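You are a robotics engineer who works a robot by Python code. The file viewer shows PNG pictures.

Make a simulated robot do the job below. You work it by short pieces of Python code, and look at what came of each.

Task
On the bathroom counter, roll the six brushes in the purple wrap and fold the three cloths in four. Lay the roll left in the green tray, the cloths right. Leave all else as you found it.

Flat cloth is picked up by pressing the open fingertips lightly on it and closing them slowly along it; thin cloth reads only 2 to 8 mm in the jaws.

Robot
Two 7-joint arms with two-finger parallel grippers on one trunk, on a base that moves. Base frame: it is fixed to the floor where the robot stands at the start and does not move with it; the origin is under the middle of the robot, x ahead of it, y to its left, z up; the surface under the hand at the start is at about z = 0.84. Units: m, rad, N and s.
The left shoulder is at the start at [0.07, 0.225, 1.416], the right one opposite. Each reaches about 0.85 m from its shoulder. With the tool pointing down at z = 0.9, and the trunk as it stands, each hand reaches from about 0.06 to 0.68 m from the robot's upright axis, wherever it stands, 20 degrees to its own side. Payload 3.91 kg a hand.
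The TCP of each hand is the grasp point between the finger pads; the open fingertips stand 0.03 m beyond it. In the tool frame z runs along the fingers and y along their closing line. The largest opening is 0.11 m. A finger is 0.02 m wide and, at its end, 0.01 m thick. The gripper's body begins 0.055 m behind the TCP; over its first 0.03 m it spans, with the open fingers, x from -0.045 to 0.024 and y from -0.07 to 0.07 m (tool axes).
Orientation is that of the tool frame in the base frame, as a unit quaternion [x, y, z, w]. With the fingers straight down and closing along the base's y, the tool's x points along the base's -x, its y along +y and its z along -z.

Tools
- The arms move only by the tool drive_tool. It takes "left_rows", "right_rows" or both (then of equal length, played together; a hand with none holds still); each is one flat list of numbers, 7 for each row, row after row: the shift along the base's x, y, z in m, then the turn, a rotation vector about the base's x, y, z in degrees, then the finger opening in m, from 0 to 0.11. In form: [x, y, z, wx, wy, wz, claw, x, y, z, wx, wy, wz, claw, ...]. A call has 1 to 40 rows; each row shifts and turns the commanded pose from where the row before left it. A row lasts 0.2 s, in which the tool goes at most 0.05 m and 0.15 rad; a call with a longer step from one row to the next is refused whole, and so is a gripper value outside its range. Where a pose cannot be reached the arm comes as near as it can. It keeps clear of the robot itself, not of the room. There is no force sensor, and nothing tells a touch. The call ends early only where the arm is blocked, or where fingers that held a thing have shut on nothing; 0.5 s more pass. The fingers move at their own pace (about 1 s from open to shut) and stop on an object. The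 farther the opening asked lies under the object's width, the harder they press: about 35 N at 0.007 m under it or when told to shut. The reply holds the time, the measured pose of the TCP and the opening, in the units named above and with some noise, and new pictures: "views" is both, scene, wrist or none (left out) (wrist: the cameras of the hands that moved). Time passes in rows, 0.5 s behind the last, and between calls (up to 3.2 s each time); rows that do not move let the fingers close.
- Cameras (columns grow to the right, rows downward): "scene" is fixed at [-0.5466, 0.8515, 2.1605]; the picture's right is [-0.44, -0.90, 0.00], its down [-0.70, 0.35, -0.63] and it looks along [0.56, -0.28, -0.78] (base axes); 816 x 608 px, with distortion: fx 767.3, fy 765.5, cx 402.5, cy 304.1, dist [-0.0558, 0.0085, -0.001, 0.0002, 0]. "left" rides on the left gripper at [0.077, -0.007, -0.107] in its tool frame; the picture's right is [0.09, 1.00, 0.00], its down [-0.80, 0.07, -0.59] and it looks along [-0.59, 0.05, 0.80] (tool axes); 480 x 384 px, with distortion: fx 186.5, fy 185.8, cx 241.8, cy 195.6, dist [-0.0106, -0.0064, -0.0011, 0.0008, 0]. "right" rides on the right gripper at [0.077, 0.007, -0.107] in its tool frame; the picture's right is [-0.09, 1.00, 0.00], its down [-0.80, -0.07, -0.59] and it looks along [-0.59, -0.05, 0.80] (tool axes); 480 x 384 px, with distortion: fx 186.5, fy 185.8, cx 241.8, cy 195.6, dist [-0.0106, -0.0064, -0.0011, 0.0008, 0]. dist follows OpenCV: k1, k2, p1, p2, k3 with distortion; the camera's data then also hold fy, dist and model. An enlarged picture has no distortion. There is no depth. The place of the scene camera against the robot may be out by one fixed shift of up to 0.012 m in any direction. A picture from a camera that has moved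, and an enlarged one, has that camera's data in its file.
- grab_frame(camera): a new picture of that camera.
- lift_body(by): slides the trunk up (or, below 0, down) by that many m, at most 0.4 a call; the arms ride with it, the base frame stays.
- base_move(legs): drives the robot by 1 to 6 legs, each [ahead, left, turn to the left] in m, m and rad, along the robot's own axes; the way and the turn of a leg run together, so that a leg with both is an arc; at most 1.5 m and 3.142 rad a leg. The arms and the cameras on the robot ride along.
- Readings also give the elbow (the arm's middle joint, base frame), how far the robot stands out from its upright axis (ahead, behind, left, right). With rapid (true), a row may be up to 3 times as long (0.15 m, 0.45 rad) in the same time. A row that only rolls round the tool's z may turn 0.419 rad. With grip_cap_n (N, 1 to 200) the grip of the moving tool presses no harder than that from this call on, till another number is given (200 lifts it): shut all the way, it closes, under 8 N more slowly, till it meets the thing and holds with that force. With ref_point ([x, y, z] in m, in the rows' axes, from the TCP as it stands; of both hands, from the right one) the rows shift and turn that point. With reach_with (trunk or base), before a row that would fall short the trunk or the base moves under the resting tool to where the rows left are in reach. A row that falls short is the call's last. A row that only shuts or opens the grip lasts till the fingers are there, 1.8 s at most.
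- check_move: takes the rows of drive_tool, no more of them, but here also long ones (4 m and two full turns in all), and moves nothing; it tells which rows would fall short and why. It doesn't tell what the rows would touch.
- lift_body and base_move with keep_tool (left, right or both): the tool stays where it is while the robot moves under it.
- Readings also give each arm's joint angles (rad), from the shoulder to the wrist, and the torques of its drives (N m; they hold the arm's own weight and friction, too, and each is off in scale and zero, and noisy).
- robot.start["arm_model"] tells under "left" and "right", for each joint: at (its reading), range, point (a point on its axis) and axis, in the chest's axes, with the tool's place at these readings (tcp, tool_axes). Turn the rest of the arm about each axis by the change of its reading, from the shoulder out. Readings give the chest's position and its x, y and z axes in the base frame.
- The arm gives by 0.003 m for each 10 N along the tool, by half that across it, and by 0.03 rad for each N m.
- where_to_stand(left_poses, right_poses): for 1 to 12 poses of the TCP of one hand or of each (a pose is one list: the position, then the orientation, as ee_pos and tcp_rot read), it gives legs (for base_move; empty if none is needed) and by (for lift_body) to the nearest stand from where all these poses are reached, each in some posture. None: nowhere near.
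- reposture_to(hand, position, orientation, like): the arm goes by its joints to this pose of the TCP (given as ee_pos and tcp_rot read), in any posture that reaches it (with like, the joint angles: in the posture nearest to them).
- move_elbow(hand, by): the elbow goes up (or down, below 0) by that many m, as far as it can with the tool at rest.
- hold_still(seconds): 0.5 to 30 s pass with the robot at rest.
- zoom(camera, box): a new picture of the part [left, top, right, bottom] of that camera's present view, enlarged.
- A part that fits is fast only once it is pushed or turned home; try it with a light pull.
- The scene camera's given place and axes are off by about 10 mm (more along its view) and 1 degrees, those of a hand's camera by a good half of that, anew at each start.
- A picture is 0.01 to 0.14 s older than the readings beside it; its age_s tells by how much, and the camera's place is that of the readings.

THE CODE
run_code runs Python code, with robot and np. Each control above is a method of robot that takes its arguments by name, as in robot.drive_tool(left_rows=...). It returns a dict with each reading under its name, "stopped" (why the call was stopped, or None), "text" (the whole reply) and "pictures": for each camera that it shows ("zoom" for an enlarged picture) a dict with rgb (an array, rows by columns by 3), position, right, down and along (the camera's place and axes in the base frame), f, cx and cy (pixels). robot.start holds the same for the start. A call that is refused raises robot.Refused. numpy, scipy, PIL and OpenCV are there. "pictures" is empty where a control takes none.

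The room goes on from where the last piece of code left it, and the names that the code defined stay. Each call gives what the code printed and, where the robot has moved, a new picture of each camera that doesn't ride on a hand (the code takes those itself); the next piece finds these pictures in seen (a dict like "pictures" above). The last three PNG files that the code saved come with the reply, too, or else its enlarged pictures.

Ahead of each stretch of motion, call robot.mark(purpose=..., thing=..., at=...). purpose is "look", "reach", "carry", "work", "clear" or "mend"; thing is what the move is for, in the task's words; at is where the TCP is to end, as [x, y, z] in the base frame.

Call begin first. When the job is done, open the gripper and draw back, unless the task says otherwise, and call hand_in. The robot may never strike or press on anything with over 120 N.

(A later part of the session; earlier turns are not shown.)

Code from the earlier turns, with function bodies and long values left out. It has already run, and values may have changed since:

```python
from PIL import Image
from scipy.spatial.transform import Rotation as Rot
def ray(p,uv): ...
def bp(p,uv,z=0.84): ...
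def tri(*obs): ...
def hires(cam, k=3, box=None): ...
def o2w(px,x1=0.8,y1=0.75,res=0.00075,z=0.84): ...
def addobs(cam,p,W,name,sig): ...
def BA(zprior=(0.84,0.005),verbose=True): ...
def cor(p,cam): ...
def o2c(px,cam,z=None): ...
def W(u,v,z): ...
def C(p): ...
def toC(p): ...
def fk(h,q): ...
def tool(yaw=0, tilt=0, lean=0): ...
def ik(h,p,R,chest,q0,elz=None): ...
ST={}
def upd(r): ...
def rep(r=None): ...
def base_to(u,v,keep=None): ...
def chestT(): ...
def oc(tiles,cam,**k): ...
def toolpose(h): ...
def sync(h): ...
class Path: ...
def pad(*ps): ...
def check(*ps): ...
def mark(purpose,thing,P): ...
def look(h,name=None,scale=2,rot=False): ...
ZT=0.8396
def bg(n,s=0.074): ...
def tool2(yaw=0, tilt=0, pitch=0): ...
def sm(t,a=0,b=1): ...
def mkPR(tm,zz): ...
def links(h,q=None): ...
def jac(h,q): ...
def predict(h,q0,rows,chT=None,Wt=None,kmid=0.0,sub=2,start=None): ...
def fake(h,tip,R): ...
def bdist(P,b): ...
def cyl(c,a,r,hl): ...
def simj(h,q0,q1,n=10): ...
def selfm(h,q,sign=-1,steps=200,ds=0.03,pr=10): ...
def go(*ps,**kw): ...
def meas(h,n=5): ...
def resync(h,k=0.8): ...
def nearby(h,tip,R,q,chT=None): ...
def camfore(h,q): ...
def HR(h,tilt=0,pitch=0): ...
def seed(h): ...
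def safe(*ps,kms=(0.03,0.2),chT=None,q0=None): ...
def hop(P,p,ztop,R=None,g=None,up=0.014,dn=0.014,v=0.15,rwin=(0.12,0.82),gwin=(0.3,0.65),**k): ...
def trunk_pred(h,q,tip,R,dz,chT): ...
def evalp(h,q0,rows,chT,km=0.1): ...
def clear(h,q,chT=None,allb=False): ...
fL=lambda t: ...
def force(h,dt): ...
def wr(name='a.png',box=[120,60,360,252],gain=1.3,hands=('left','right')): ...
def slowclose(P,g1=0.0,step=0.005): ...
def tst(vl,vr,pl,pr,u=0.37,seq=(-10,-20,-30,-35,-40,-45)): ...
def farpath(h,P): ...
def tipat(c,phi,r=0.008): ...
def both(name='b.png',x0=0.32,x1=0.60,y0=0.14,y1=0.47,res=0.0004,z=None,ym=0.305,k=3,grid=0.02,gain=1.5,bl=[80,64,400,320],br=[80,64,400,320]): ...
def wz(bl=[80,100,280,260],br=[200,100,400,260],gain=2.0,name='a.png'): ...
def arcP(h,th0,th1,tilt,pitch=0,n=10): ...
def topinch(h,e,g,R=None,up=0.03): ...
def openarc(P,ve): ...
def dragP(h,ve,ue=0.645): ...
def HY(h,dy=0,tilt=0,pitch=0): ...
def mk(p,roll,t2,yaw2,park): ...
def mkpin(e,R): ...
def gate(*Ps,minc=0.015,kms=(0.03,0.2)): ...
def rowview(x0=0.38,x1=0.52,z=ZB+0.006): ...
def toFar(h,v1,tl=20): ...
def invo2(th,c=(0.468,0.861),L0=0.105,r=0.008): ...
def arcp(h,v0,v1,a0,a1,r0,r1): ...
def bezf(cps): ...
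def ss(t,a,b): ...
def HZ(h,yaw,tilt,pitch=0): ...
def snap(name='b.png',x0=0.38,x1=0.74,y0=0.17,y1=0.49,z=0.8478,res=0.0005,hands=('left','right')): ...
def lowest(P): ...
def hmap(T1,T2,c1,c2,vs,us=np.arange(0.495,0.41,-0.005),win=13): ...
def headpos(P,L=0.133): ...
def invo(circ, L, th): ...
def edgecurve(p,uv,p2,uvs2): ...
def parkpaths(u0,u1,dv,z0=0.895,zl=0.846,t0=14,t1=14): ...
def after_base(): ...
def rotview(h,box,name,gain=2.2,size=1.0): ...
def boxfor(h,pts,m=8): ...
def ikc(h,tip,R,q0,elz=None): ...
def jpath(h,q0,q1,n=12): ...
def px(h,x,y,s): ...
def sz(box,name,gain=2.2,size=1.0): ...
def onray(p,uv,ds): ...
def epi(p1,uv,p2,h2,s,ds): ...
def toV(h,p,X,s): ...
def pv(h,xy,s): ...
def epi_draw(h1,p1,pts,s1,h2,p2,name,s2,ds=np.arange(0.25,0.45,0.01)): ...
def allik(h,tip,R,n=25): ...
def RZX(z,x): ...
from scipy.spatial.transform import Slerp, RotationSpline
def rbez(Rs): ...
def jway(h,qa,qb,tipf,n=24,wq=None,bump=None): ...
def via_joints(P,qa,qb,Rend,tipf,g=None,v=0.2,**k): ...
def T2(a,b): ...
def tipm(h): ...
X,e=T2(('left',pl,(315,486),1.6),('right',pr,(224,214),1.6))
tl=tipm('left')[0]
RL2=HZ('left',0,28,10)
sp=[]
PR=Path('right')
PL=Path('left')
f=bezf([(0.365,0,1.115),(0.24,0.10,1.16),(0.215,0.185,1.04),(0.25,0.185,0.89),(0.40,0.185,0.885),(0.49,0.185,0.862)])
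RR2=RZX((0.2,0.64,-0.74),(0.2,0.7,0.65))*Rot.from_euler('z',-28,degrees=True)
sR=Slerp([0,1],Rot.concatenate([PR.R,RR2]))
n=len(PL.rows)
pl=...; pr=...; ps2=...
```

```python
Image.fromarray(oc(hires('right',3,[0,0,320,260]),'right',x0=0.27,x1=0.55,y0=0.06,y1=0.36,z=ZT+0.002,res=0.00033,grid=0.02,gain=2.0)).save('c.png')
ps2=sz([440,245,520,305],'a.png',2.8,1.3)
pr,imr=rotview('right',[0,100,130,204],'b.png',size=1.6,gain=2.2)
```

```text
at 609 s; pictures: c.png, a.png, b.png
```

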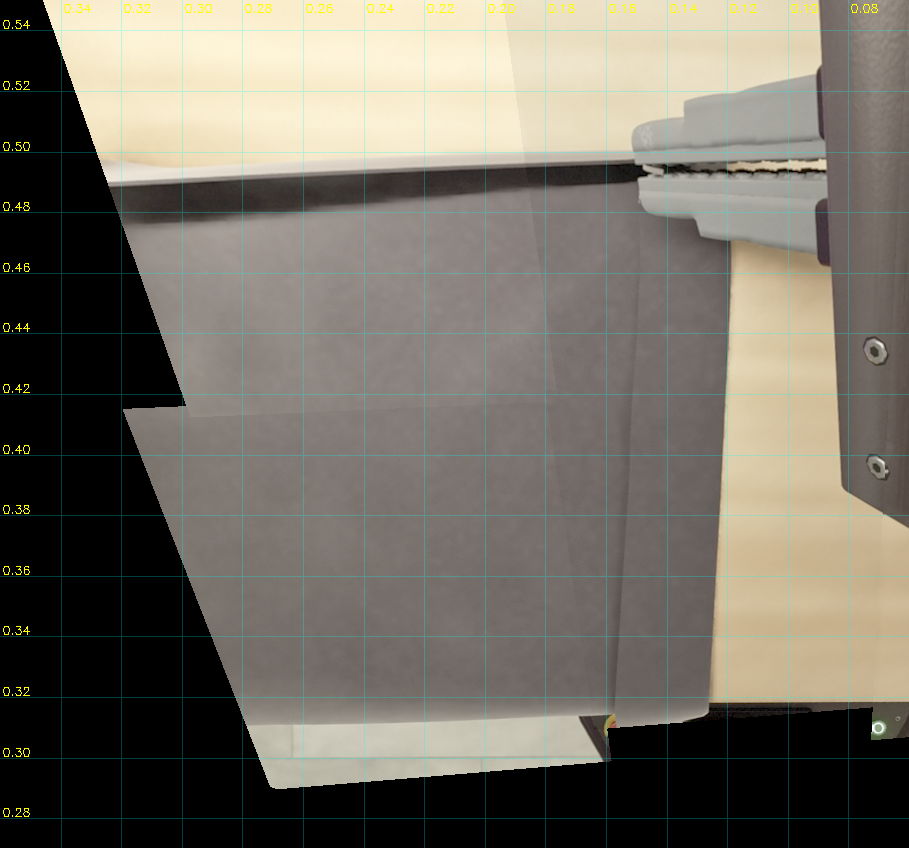

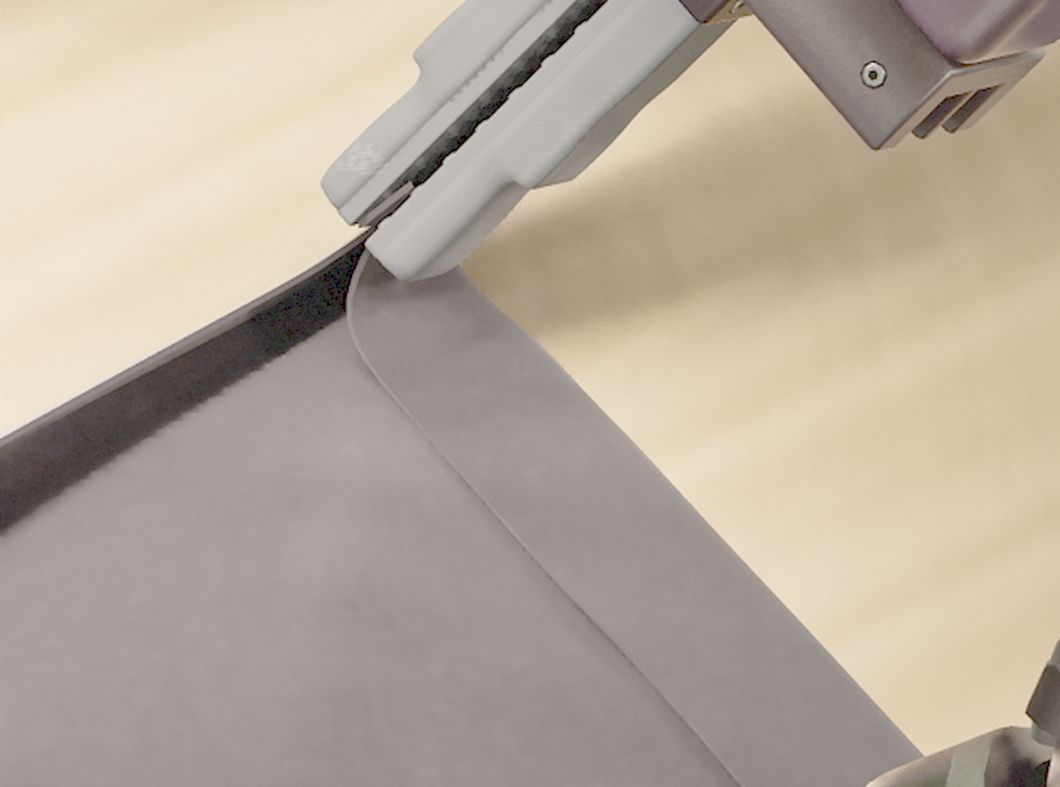

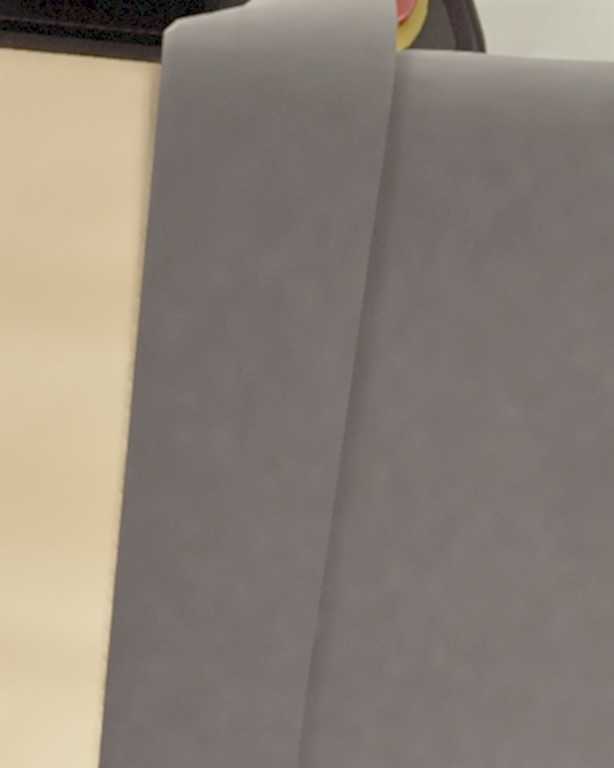

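```python
P=Path('right'); q0=np.array(ST['right_joint angles'])
P._add(P.p+[0.002,0,-0.003],P.R,0.022); P.hold(2)
Re=HZ('right',0,18,8); te=np.array([0.49,0.115,0.885])
qe,e1,e2,pts=ikc('right',te,Re,[0.3,0.1,-0.4,1.5,0.2,-1.3,-1.3],1.08); print(np.round(qe,2),e1,e2,pts[3])
Qj=via_joints(P,q0,qe,Re,bezf([P.p,P.p+[0.0,-0.025,0.035],te+[-0.01,-0.01,0.01],te]),v=0.2)
print(len(P.rows),lowest(P))
ok=gate(P,minc=0.018)
```

```text
[ 0.28 -0.23 -0.38  1.37  0.48 -1.34 -1.67] 5.503544612982175e-07 0.0001267922037757909 [ 0.08754711 -0.02640385  1.06589834]
28 [5, 5, 5, 9, 14, 19, 24, 27, 31, 34, 37, 39, 39, 38, 38, 37, 37, 36, 36, 36, 36, 36, 37, 38, 38, 38, 38, 38]
right 28 err 0.000 shel 0.041(j6,r28) coun 0.031(body,r3) cam 0.078 j6 -1.37..0.03 |j5| 0.74 end [ 0.29 -0.12 -0.39  1.4  -0.02 -1.37 -1.16]
right 28 err 0.000 shel 0.032(j6,r28) coun 0.031(body,r3) cam 0.070 j6 -1.32..0.09 |j5| 0.67 end [ 0.4  -0.01 -0.42  1.35 -0.64 -1.32 -0.52]
28 rows: every row is in reach
at 609 s; pictures: scene
```

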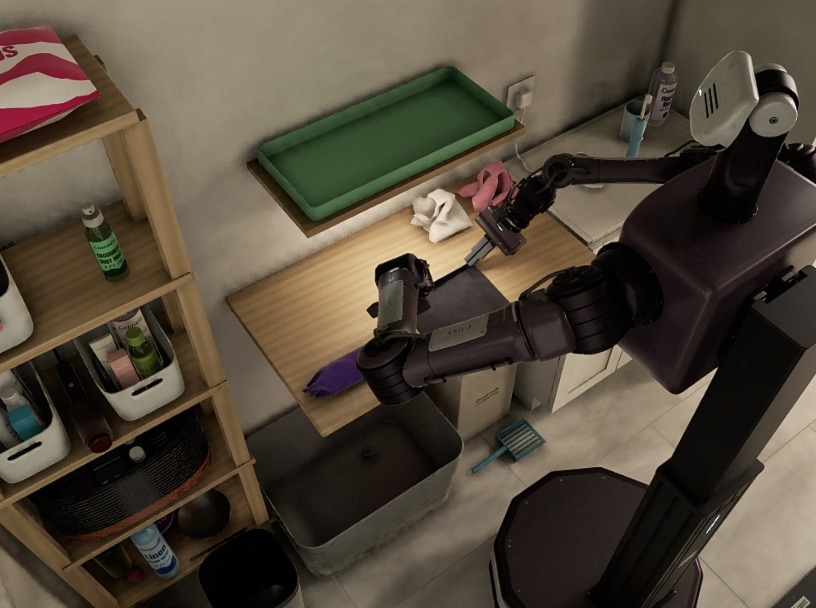

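```python
P=Path('right'); P._add(P.p+[0.002,0,-0.003],P.R,0.022); P.hold(1)
mark('mend','grey cloth: twisted corner',P)
go(P,grip_cap_n=200)
ps2=sz([440,245,520,305],'a.png',2.8,1.3)
pr,imr=rotview('right',[160,110,320,238],'b.png',size=1.8,gain=2.2)
```

```text
["right joints allow a turn about the tool's z of: [4.887, -0.873]"]
right tip [0.4924 0.1351 0.8568] err mm [ 0.4  1.1 -0.2] deg [ 0.1  0.1 -0.2] g 0.0224 el [ 0.2  -0.21  1.16] q [ 0.86  0.44 -1.24  1.14 -0.74  0.   -2.99]
rows 2 chest z 1.3407 clock 610.1 wall 4s 20:07
right clear 0.032 ('body', 'counter')
at 610 s; pictures: scene, a.png, b.png
```

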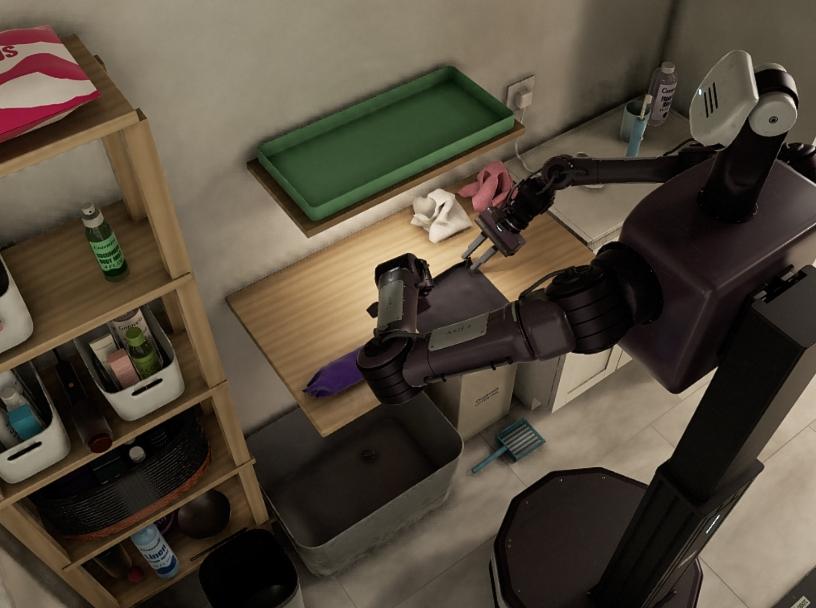

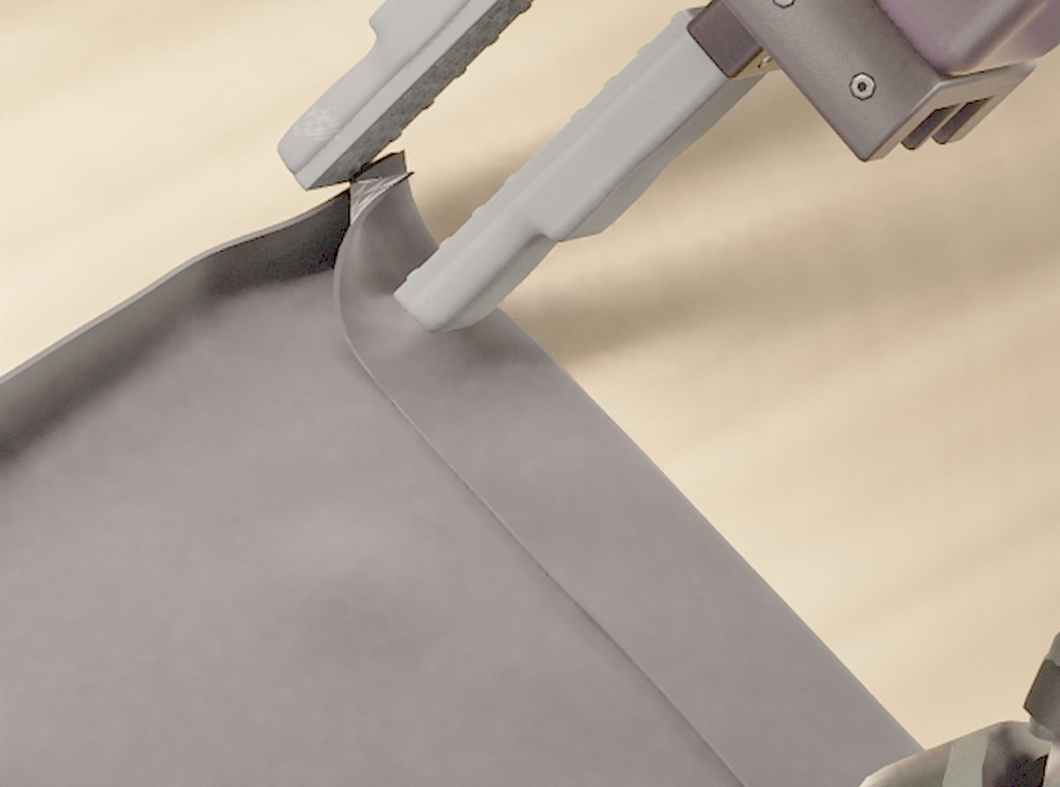

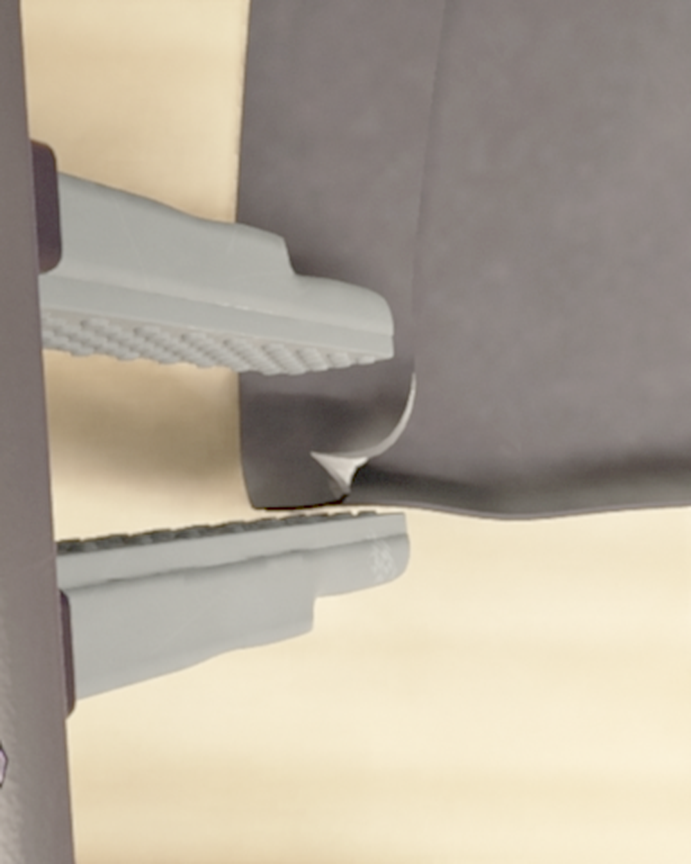

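```python
P=Path('right'); q0=np.array(ST['right_joint angles'])
Re=HZ('right',0,14,5); te=np.array([0.487,0.15,0.882])
qe,e1,e2,pts=ikc('right',te,Re,[0.3,-0.1,-0.4,1.4,0.0,-1.3,-1.2],1.08); print(np.round(qe,2),e1,e2,pts[3])
Qj=via_joints(P,q0,qe,Re,bezf([P.p,P.p+[0.0,-0.03,0.045],te+[-0.02,-0.03,0.012],te]),v=0.2)
print(len(P.rows),lowest(P))
if gate(P,minc=0.018):
    mark('mend','grey cloth: turned-over strip',P)
    go(P)
    ps2=sz([430,235,510,295],'a.png',2.8,1.3)
    pr,imr=rotview('right',[130,90,330,250],'b.png',size=1.8,gain=2.2)
```

```text
[ 0.39 -0.17 -0.49  1.26  0.06 -1.43 -1.13] 1.9537370185892798e-07 4.547721829649359e-05 [ 0.11838753 -0.04218811  1.0748349 ]
25 [9, 16, 23, 28, 32, 36, 39, 42, 42, 41, 41, 40, 39, 38, 38, 37, 37, 37, 37, 37, 37, 37, 37, 37, 36]
right 25 err 0.000 shel 0.027(j6,r25) coun 0.036(body,r1) cam 0.072 j6 -1.43..-0.03 |j5| 0.73 end [ 0.4  -0.15 -0.48  1.26 -0.07 -1.43 -1.  ]
right 25 err 0.000 shel 0.021(j6,r25) coun 0.036(body,r1) cam 0.066 j6 -1.38..-0.02 |j5| 0.71 end [ 0.49 -0.09 -0.49  1.2  -0.62 -1.38 -0.47]
25 rows: every row is in reach
["right joints allow a turn about the tool's z of: [0.0, -4.538]"]
right tip [0.4877 0.1505 0.8824] err mm [0.8 0.4 0.4] deg [0.1 0.1 0. ] g 0.0224 el [ 0.12 -0.05  1.08] q [ 0.41 -0.13 -0.47  1.27 -0.26 -1.43 -0.83]
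rows 25 chest z 1.3406 clock 616.7 wall 24s 20:09
right clear 0.024 ('j6', 'shelf')
at 617 s; pictures: scene, a.png, b.png
```

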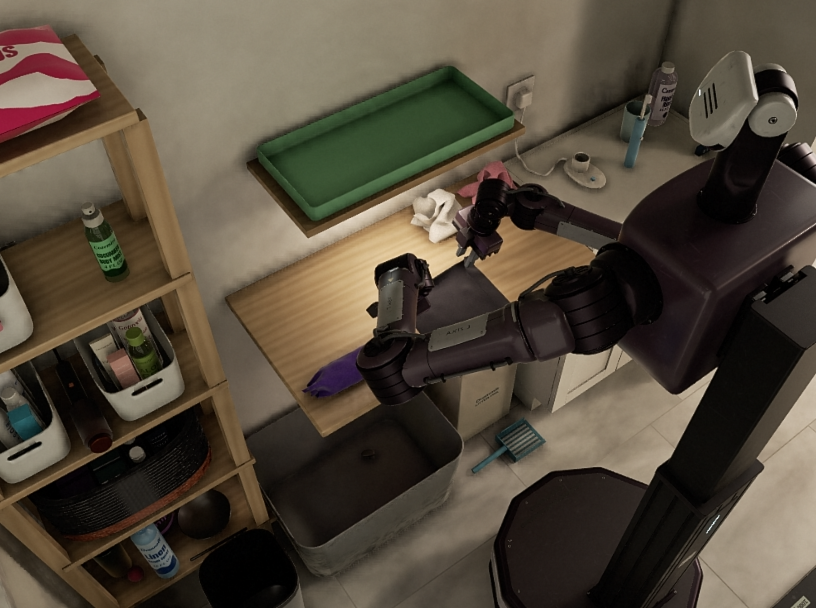

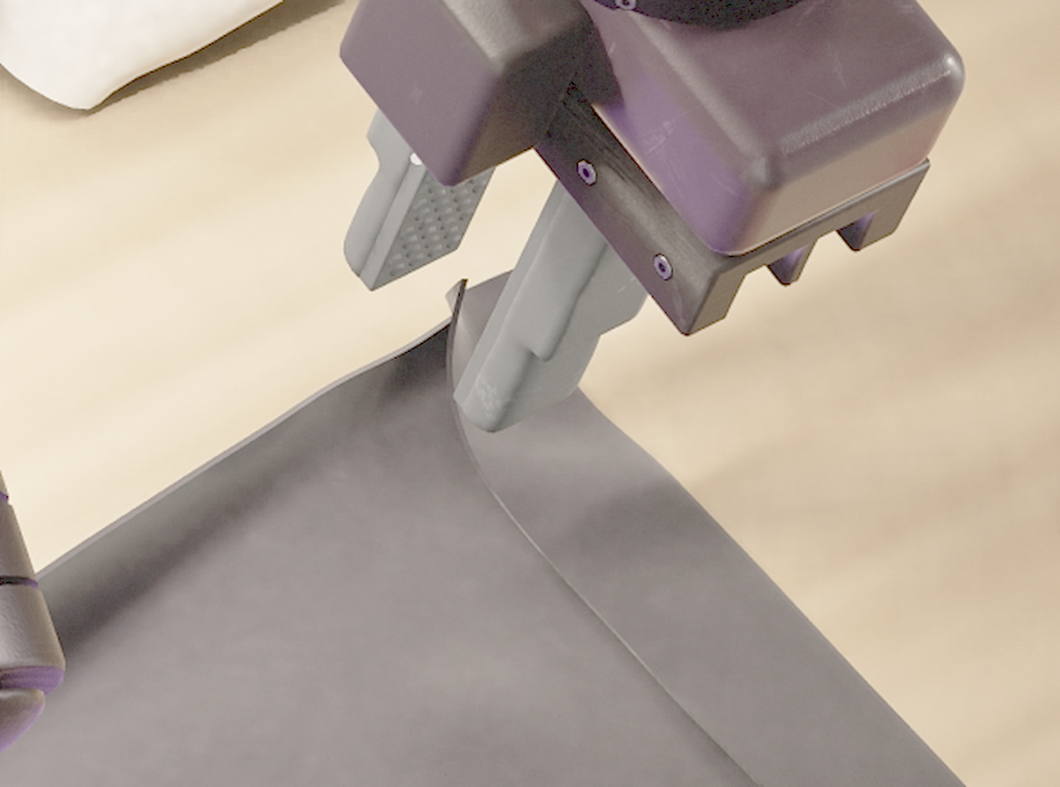

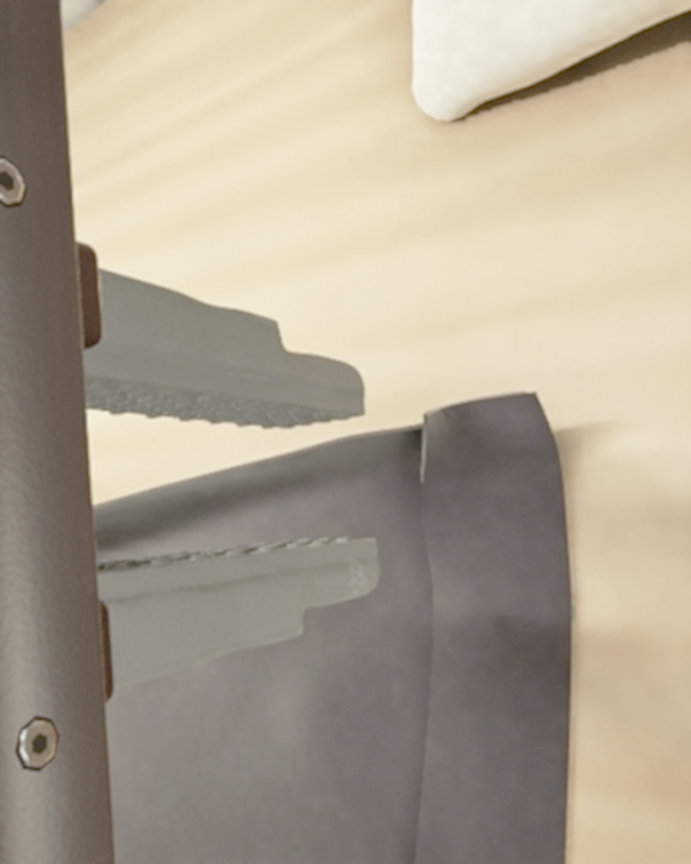

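```python
ps2=sz([440,245,490,282],'a.png',2.8,1.3)
pr,imr=rotview('right',[195,110,295,190],'b.png',size=2,gain=2.2)
```

```text
at 617 s; pictures: a.png, b.png
```

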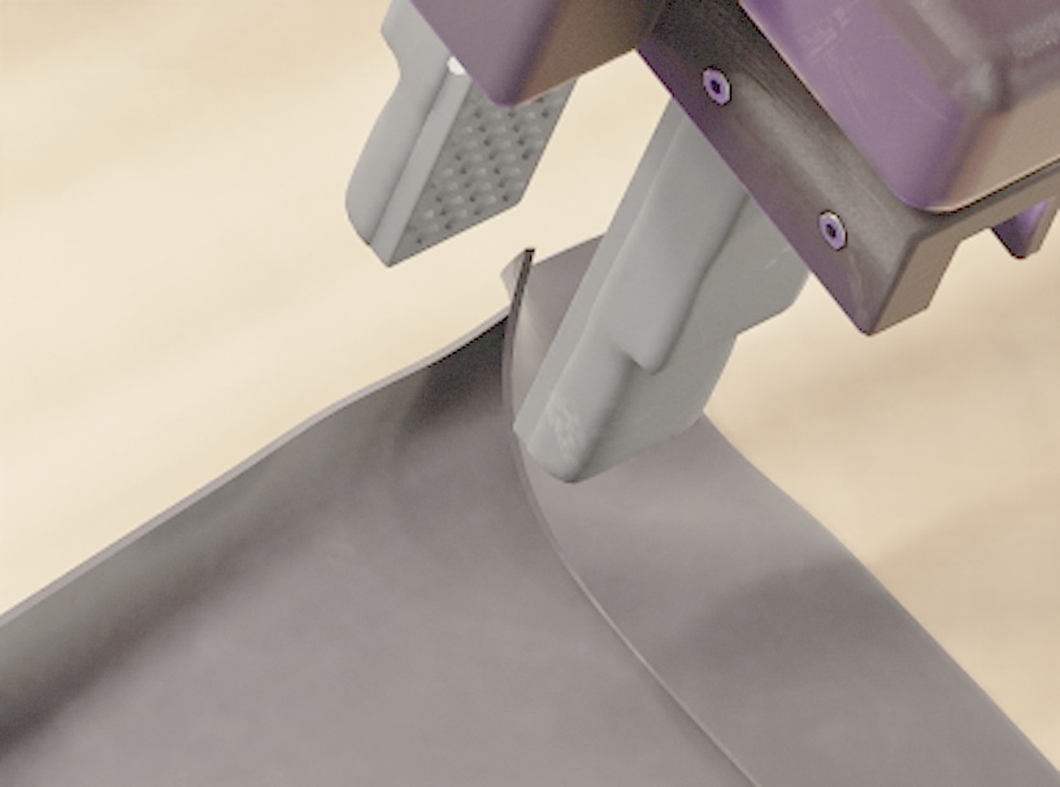

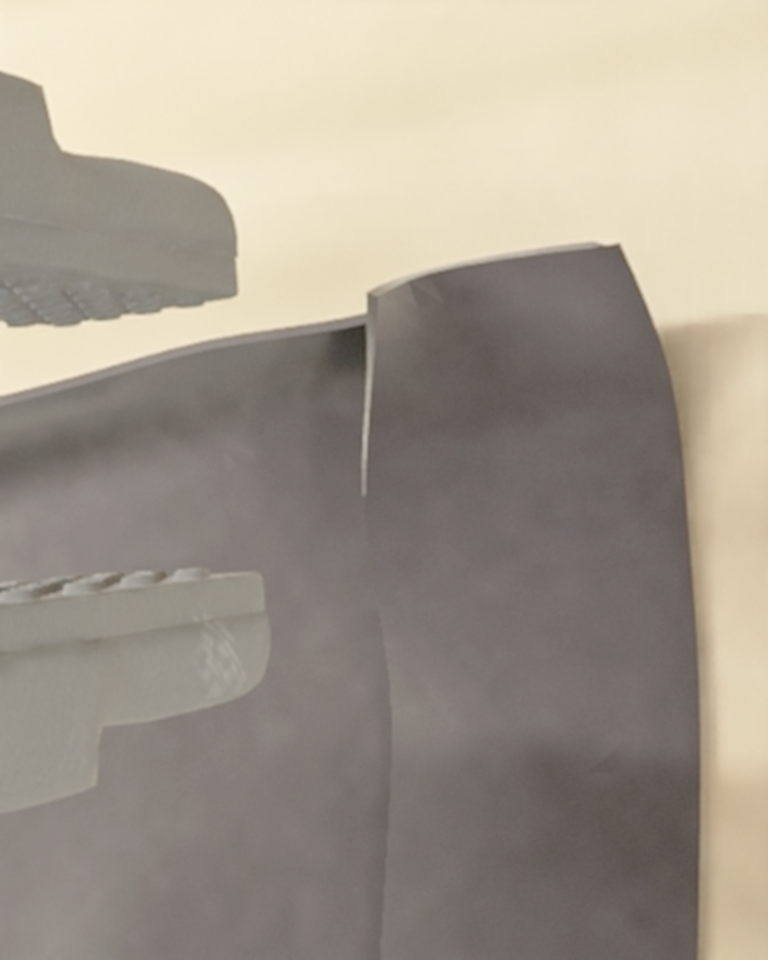

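```python
for sxy,rxy in [((532,249),(364,495)),((500,275),(370,292)),((520,200),(237,295))]:
    X,e=T2(('scene',ps2,sxy,1.3),('right',pr,rxy,2)); print(np.round(X,4),e)
def curve3(h1,p1,pts,s1,h2,p2,poly,s2,ds):
    poly=np.array(poly,float); T=np.linspace(0,len(poly)-1,400); pl_=np.c_[np.interp(T,range(len(poly)),poly[:,0]),np.interp(T,range(len(poly)),poly[:,1])]
    for xy in pts:
        d=ray(p1,pv(h1,xy,s1)); X=[p1['position']+d*t for t in ds]; Q=np.array([toV(h2,p2,x,s2) for x in X])
        D=np.linalg.norm(Q[:,None]-pl_[None],axis=2).min(1); i=D.argmin(); print(xy,np.round(C(X[i]),4),'%.1f'%D[i])
ds=np.arange(1.70,1.86,0.0005)
curve3('scene',ps2,[(505,380),(520,470),(570,570),(650,670),(755,782)],1.3,'right',pr,[(364,495),(372,570),(385,650),(392,740),(385,860),(380,958)],2,ds)
curve3('scene',ps2,[(500,318),(420,365),(320,415),(200,495)],1.3,'right',pr,[(365,320),(200,343),(100,378),(0,402),(-200,470)],2,ds)
for xy in [(620,245),(690,500),(700,750),(697,950)]: print(xy,np.round(C(bp(pr,pv('right',xy,2),ZT+0.003)),4))
t,M=tipm('right'); print([np.round(t+M[:,1]*s*0.0112+M[:,0]*0.01,4) for s in (-1,1)])
```

```text
[0.4904 0.1377 0.875 ] 34.6
[0.5045 0.1384 0.8663] 5.9
[0.499  0.1407 0.885 ] 5.8
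(505, 380) [0.4936 0.1448 0.861 ] 63.7
(520, 470) [0.4879 0.1465 0.852 ] 0.4
(570, 570) [0.4767 0.1476 0.8457] 0.5
(650, 670) [0.4614 0.1479 0.8427] 1.4
(755, 782) [0.4425 0.1475 0.8406] 33.8
(500, 318) [0.5007 0.14   0.8621] 39.5
(420, 365) [0.507  0.1462 0.8526] 12.2
(320, 415) [0.5092 0.1588 0.8501] 0.7
(200, 495) [0.5102 0.1752 0.8462] 0.3
(620, 245) [0.5157 0.1247 0.8426]
(690, 500) [0.4894 0.1182 0.8426]
(700, 750) [0.4662 0.1175 0.8426]
(697, 950) [0.4488 0.1179 0.8426]
[array([0.4988, 0.1405, 0.8842]), array([0.477 , 0.1405, 0.8788])]
at 617 s; pictures: none, as the robot has not moved
```

```python
P=Path('right'); R=HZ('right',0,7,2)
zz=ZT+0.0022+0.0028
P.curve(bezf([P.p,(0.499,0.168,0.875),(0.501,0.168,0.85),(0.501,0.164,zz)]),R,v=0.1,ease=(True,False))
P.line((0.501,0.108,zz),v=0.06,ease=(False,True))
print(lowest(P))
if gate(P,minc=0.014):
    mark('mend','grey cloth: stroke the strip open',P)
    go(P)
    ps2=sz([440,240,520,300],'a.png',2.8,1.3)
    pr,imr=rotview('right',[130,90,330,250],'b.png',size=1.8,gain=2.2)
```

```text
[34, 28, 16, 2, 2, 2, 2, 2, 2, 2]
right 10 err 0.000 shel 0.021(j6,r1) cam 0.069 j6 -1.42..-1.37 |j5| 0.33 end [ 0.52 -0.14 -0.37  1.02 -0.33 -1.41 -0.85]
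right 10 err 0.000 shel 0.021(j6,r2) cam 0.068 j6 -1.41..-1.36 |j5| 0.47 end [ 0.54 -0.12 -0.37  1.   -0.47 -1.4  -0.71]
10 rows: every row is in reach
["right joints allow a turn about the tool's z of: [0.873, -4.363]"]
right tip [0.5013 0.1092 0.8446] err mm [0.3 1.1 0. ] deg [ 0.2 -0.1  0.1] g 0.0224 el [ 0.15 -0.06  1.09] q [ 0.52 -0.12 -0.37  1.02 -0.47 -1.4  -0.72]
rows 10 chest z 1.341 clock 619.2 wall 9s 20:10
right clear 0.041 ('j6', 'shelf')
at 619 s; pictures: scene, a.png, b.png
```

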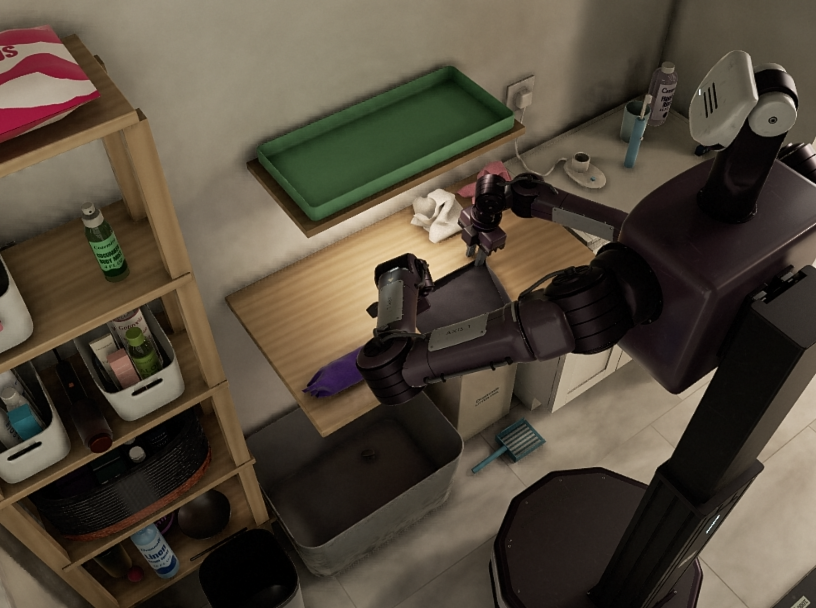

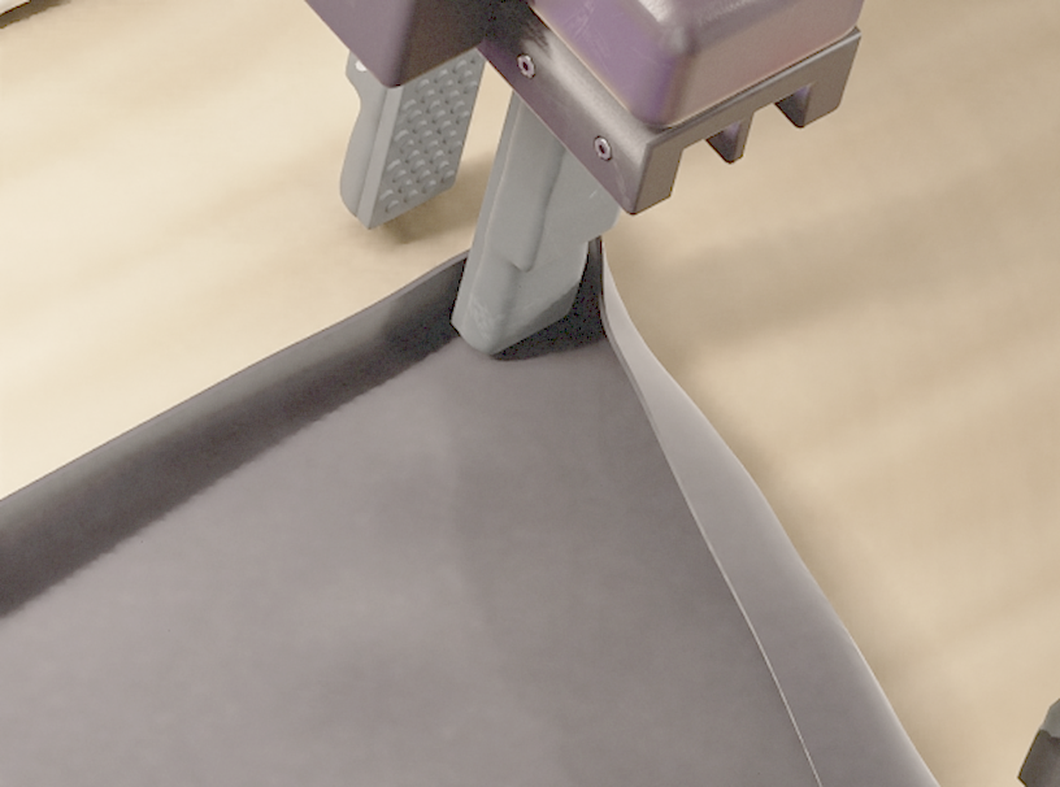

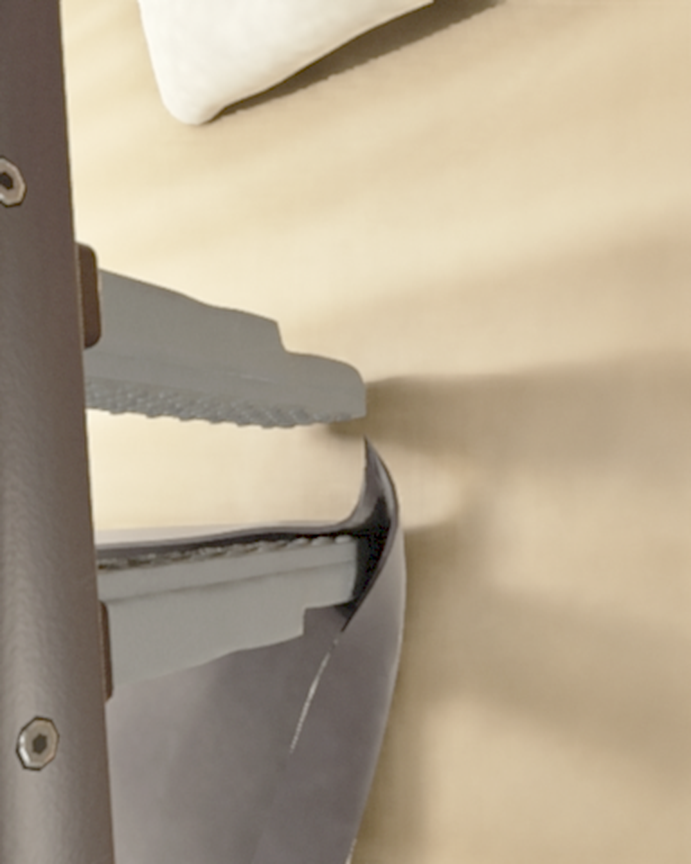

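```python
P=Path('right'); P.line((0.5005,0.099,zz),v=0.04)
mark('mend','grey cloth: stroke the strip open',P)
go(P)
ps2=sz([450,240,510,285],'a.png',2.8,1.1)
pr,imr=rotview('right',[170,120,290,216],'b.png',size=1.8,gain=2.2)
```

```text
["right joints allow a turn about the tool's z of: [1.047, -4.363]"]
right tip [0.5011 0.0995 0.8448] err mm [0.5 0.5 0.1] deg [ 0.1 -0.1  0. ] g 0.0224 el [ 0.15 -0.06  1.09] q [ 0.51 -0.1  -0.35  1.04 -0.48 -1.41 -0.73]
rows 3 chest z 1.341 clock 620.2 wall 3s 20:10
right clear 0.041 ('j6', 'shelf')
at 620 s; pictures: scene, a.png, b.png
```

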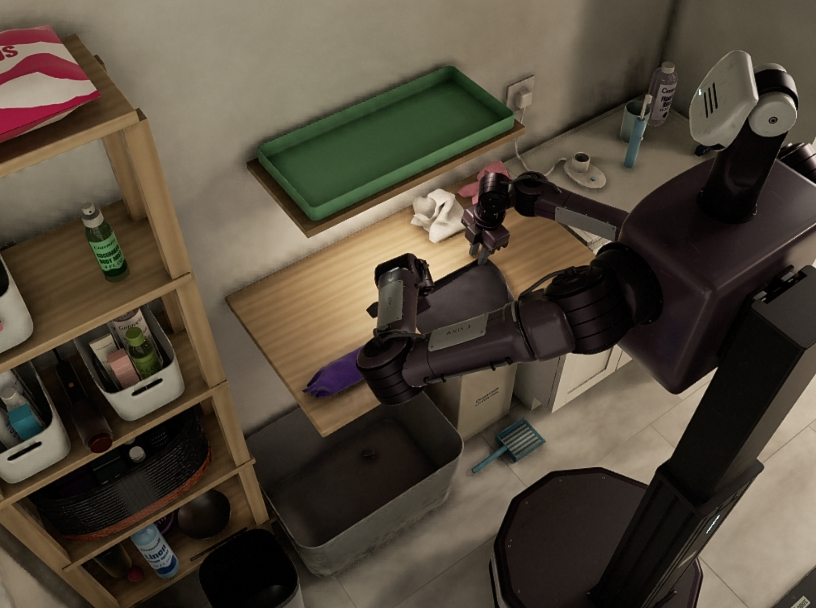

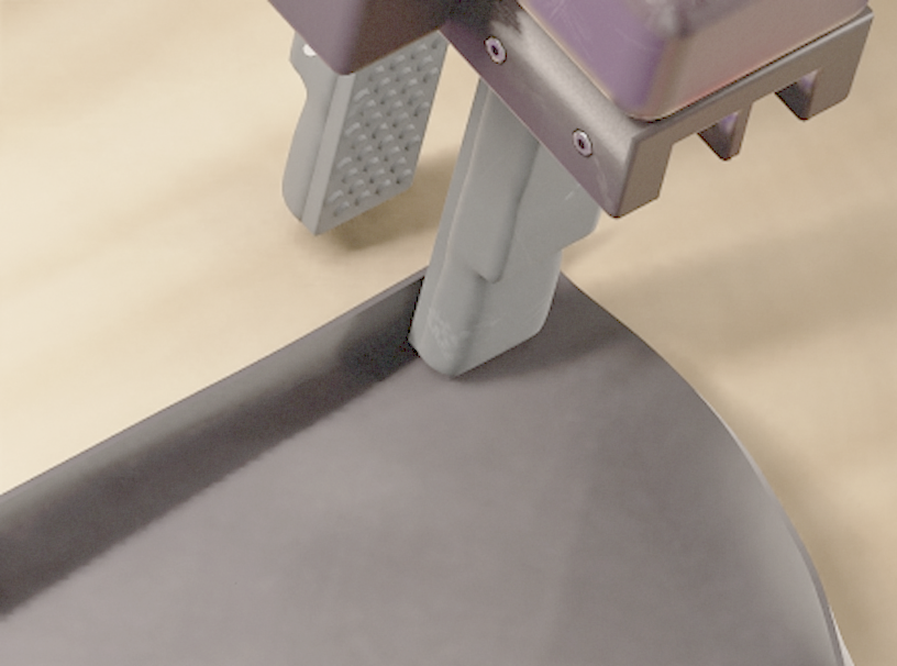

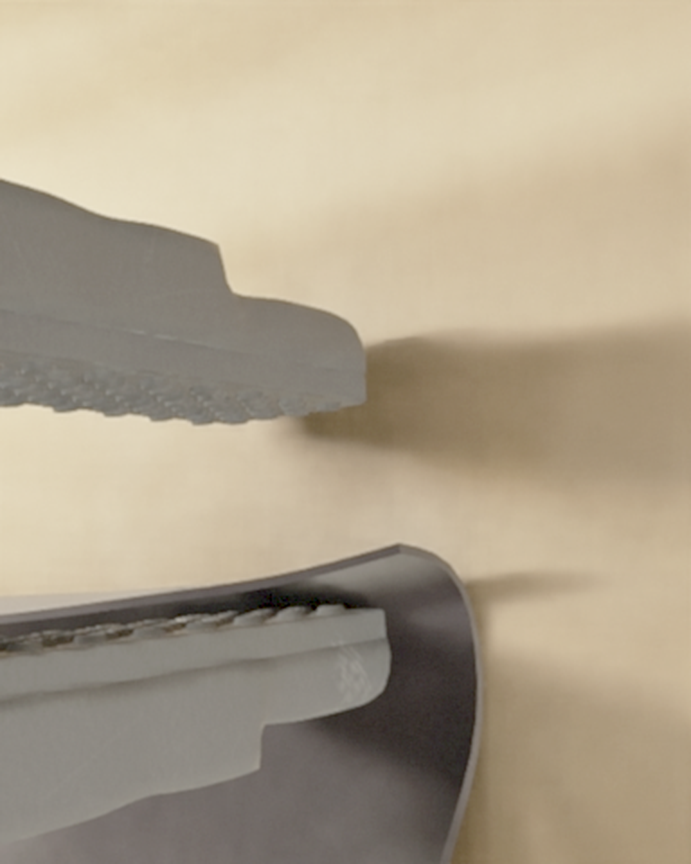

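```python
P=Path('right'); P._add(P.p+[-0.003,0,-0.0005],P.R,0.014); P._add(P.p+[-0.004,0,-0.0005],P.R,0.006); P._add(P.p+[-0.002,0,0],P.R,0.0); P.hold(2)
mark('reach','grey cloth: far right corner',P)
go(P,grip_cap_n=20)
ps2=sz([410,240,530,330],'a.png',2.8,1.1)
pr,imr=rotview('right',[170,120,290,216],'b.png',size=1.8,gain=2.2)
Image.fromarray(oc(hires('right',3,[160,60,480,320]),'right',x0=0.27,x1=0.55,y0=0.04,y1=0.24,z=ZT+0.002,res=0.00033,grid=0.02,gain=2.0)).save('c.png')
```

```text
["right joints allow a turn about the tool's z of: [1.047, -4.363]"]
right tip [0.4916 0.0998 0.8435] err mm [ 0.2  0.8 -0.1] deg [-0.   0.2 -0. ] g 0.002 el [ 0.14 -0.06  1.09] q [ 0.48 -0.1  -0.35  1.09 -0.49 -1.43 -0.72]
rows 5 chest z 1.341 clock 621.6 wall 4s 20:11
right clear 0.042 ('j6', 'shelf')
at 622 s; pictures: scene, a.png, b.png, c.png
```

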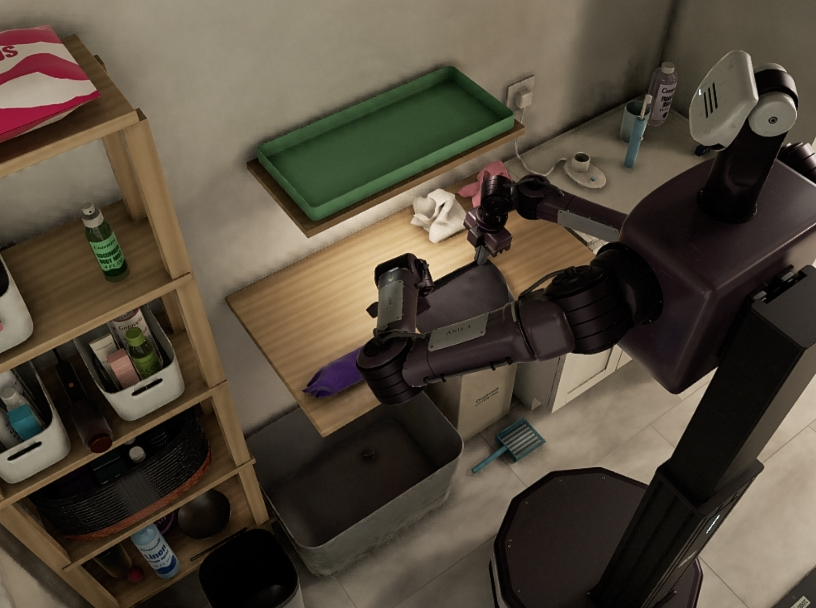

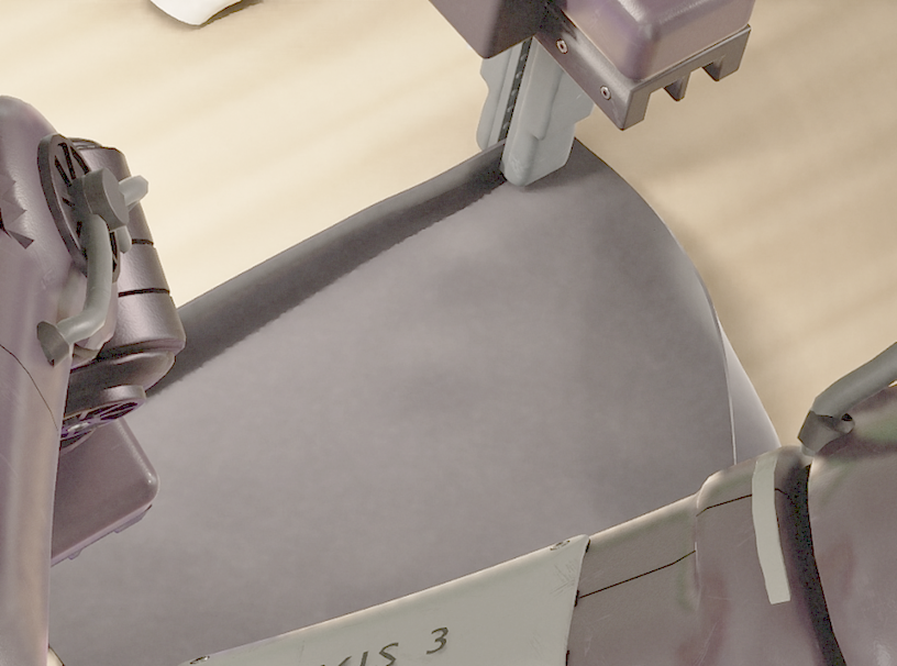

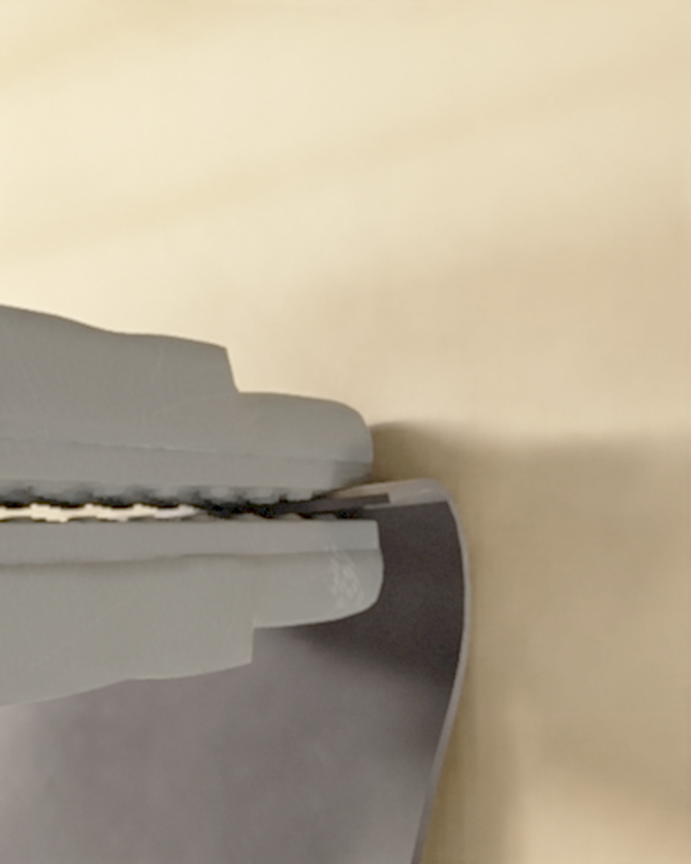

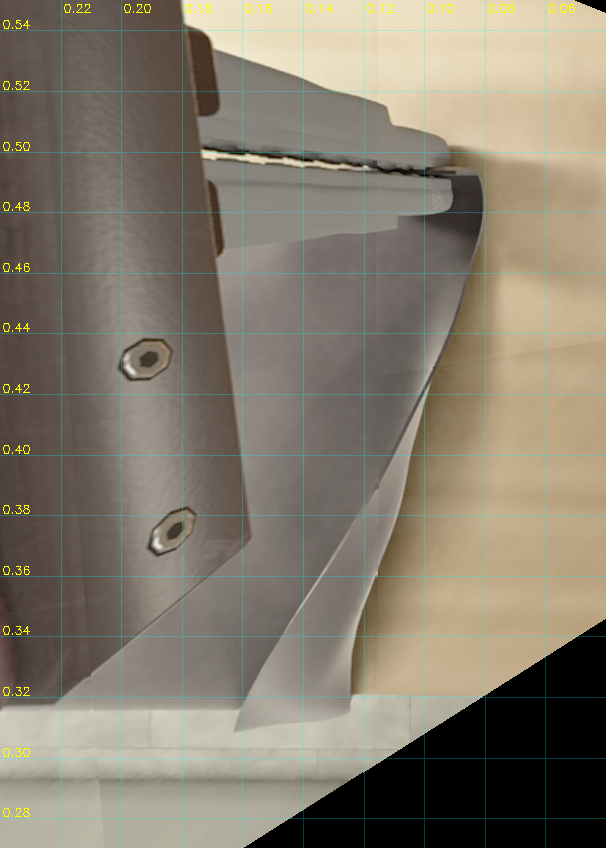

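```python
def pair(f,RL,RR,sp,v=0.17,dz=0.006,rwin=(0,1),swin=(0,0.3),ease=True):
    # f: left fingertip path; the right one follows at spacing sp
    PL=Path('left'); PR=Path('right'); off0=PR.p-PL.p; off1=np.array([0,-sp,dz]); RR0=PR.R
    need=max((RR*RR0.inv()).magnitude()/0.13/(rwin[1]-rwin[0]),1)
    PL.curve(f,RL,v=v,rwin=rwin,n=int(np.ceil(need))+1,ease=ease); n=len(PL.rows); sR=Slerp([0,1],Rot.concatenate([RR0,RR]))
    for k,(p,_,_) in enumerate(PL.rows):
        t=(k+1)/n; PR._add(p+off0+(off1-off0)*ss(t,*swin),sR(float(np.clip((t-rwin[0])/(rwin[1]-rwin[0]),0,1))),PR.g)
    return PL,PR
p0=Path('left').p
PL,PR=pair(bezf([p0,(0.44,0.32,0.90),(0.34,0.32,0.96),(0.275,0.32,0.985)]),HZ('left',0,25,12),HZ('right',0,28,10),0.219,rwin=(0,0.7))
if gate(PL,PR,minc=0.018):
    mark('mend','grey cloth: let it hang open',PL)
    go(PL,PR)
    pl,iml=rotview('left',[60,0,420,288],'b.png',size=1.6,gain=2.2)
    pr,imr=rotview('right',[60,0,420,288],'c.png',size=1.6,gain=2.2)
```

```text
left 9 err 0.000  cam 0.081 j6 -0.60..-0.49 |j5| 0.85 end [ 0.61  1.45 -1.07  2.48 -0.84 -0.6   0.65]
left 9 err 0.000  cam 0.081 j6 -0.60..-0.50 |j5| 0.88 end [ 0.53  1.44 -0.99  2.48 -0.85 -0.6   0.65]
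right 9 err 0.000 shel 0.035(j6,r1) cam 0.057 j6 -1.54..-1.43 |j5| 0.56 end [-0.11  0.39 -0.68  2.36 -0.47 -1.54 -0.34]
right 9 err 0.000 shel 0.035(j6,r1) cam 0.057 j6 -1.54..-1.43 |j5| 0.57 end [-0.09  0.41 -0.72  2.36 -0.37 -1.54 -0.4 ]
9 rows: every row is in reach
["left joints allow a turn about the tool's z of: [3.665, -2.269]", "right joints allow a turn about the tool's z of: [4.014, -3.142]"]
left tip [0.2765 0.3214 0.9852] err mm [1.5 1.4 0.2] deg [-0.   0.   0.1] g 0.002 el [0.03 0.64 1.3 ] q [ 0.75  1.45 -1.21  2.49 -0.84 -0.6   0.68]
right tip [0.2753 0.1014 0.991 ] err mm [0.4 0.4 0. ] deg [ 0.1  0.2 -0.1] g 0.002 el [-0.03 -0.2   1.06] q [-0.13  0.37 -0.65  2.36 -0.51 -1.54 -0.34]
rows 9 chest z 1.3404 clock 624.0 wall 10s 20:11
left clear 0.204 ('body', 'shelf')
right clear 0.208 ('body', 'shelf')
at 625 s; pictures: scene, b.png, c.png
```

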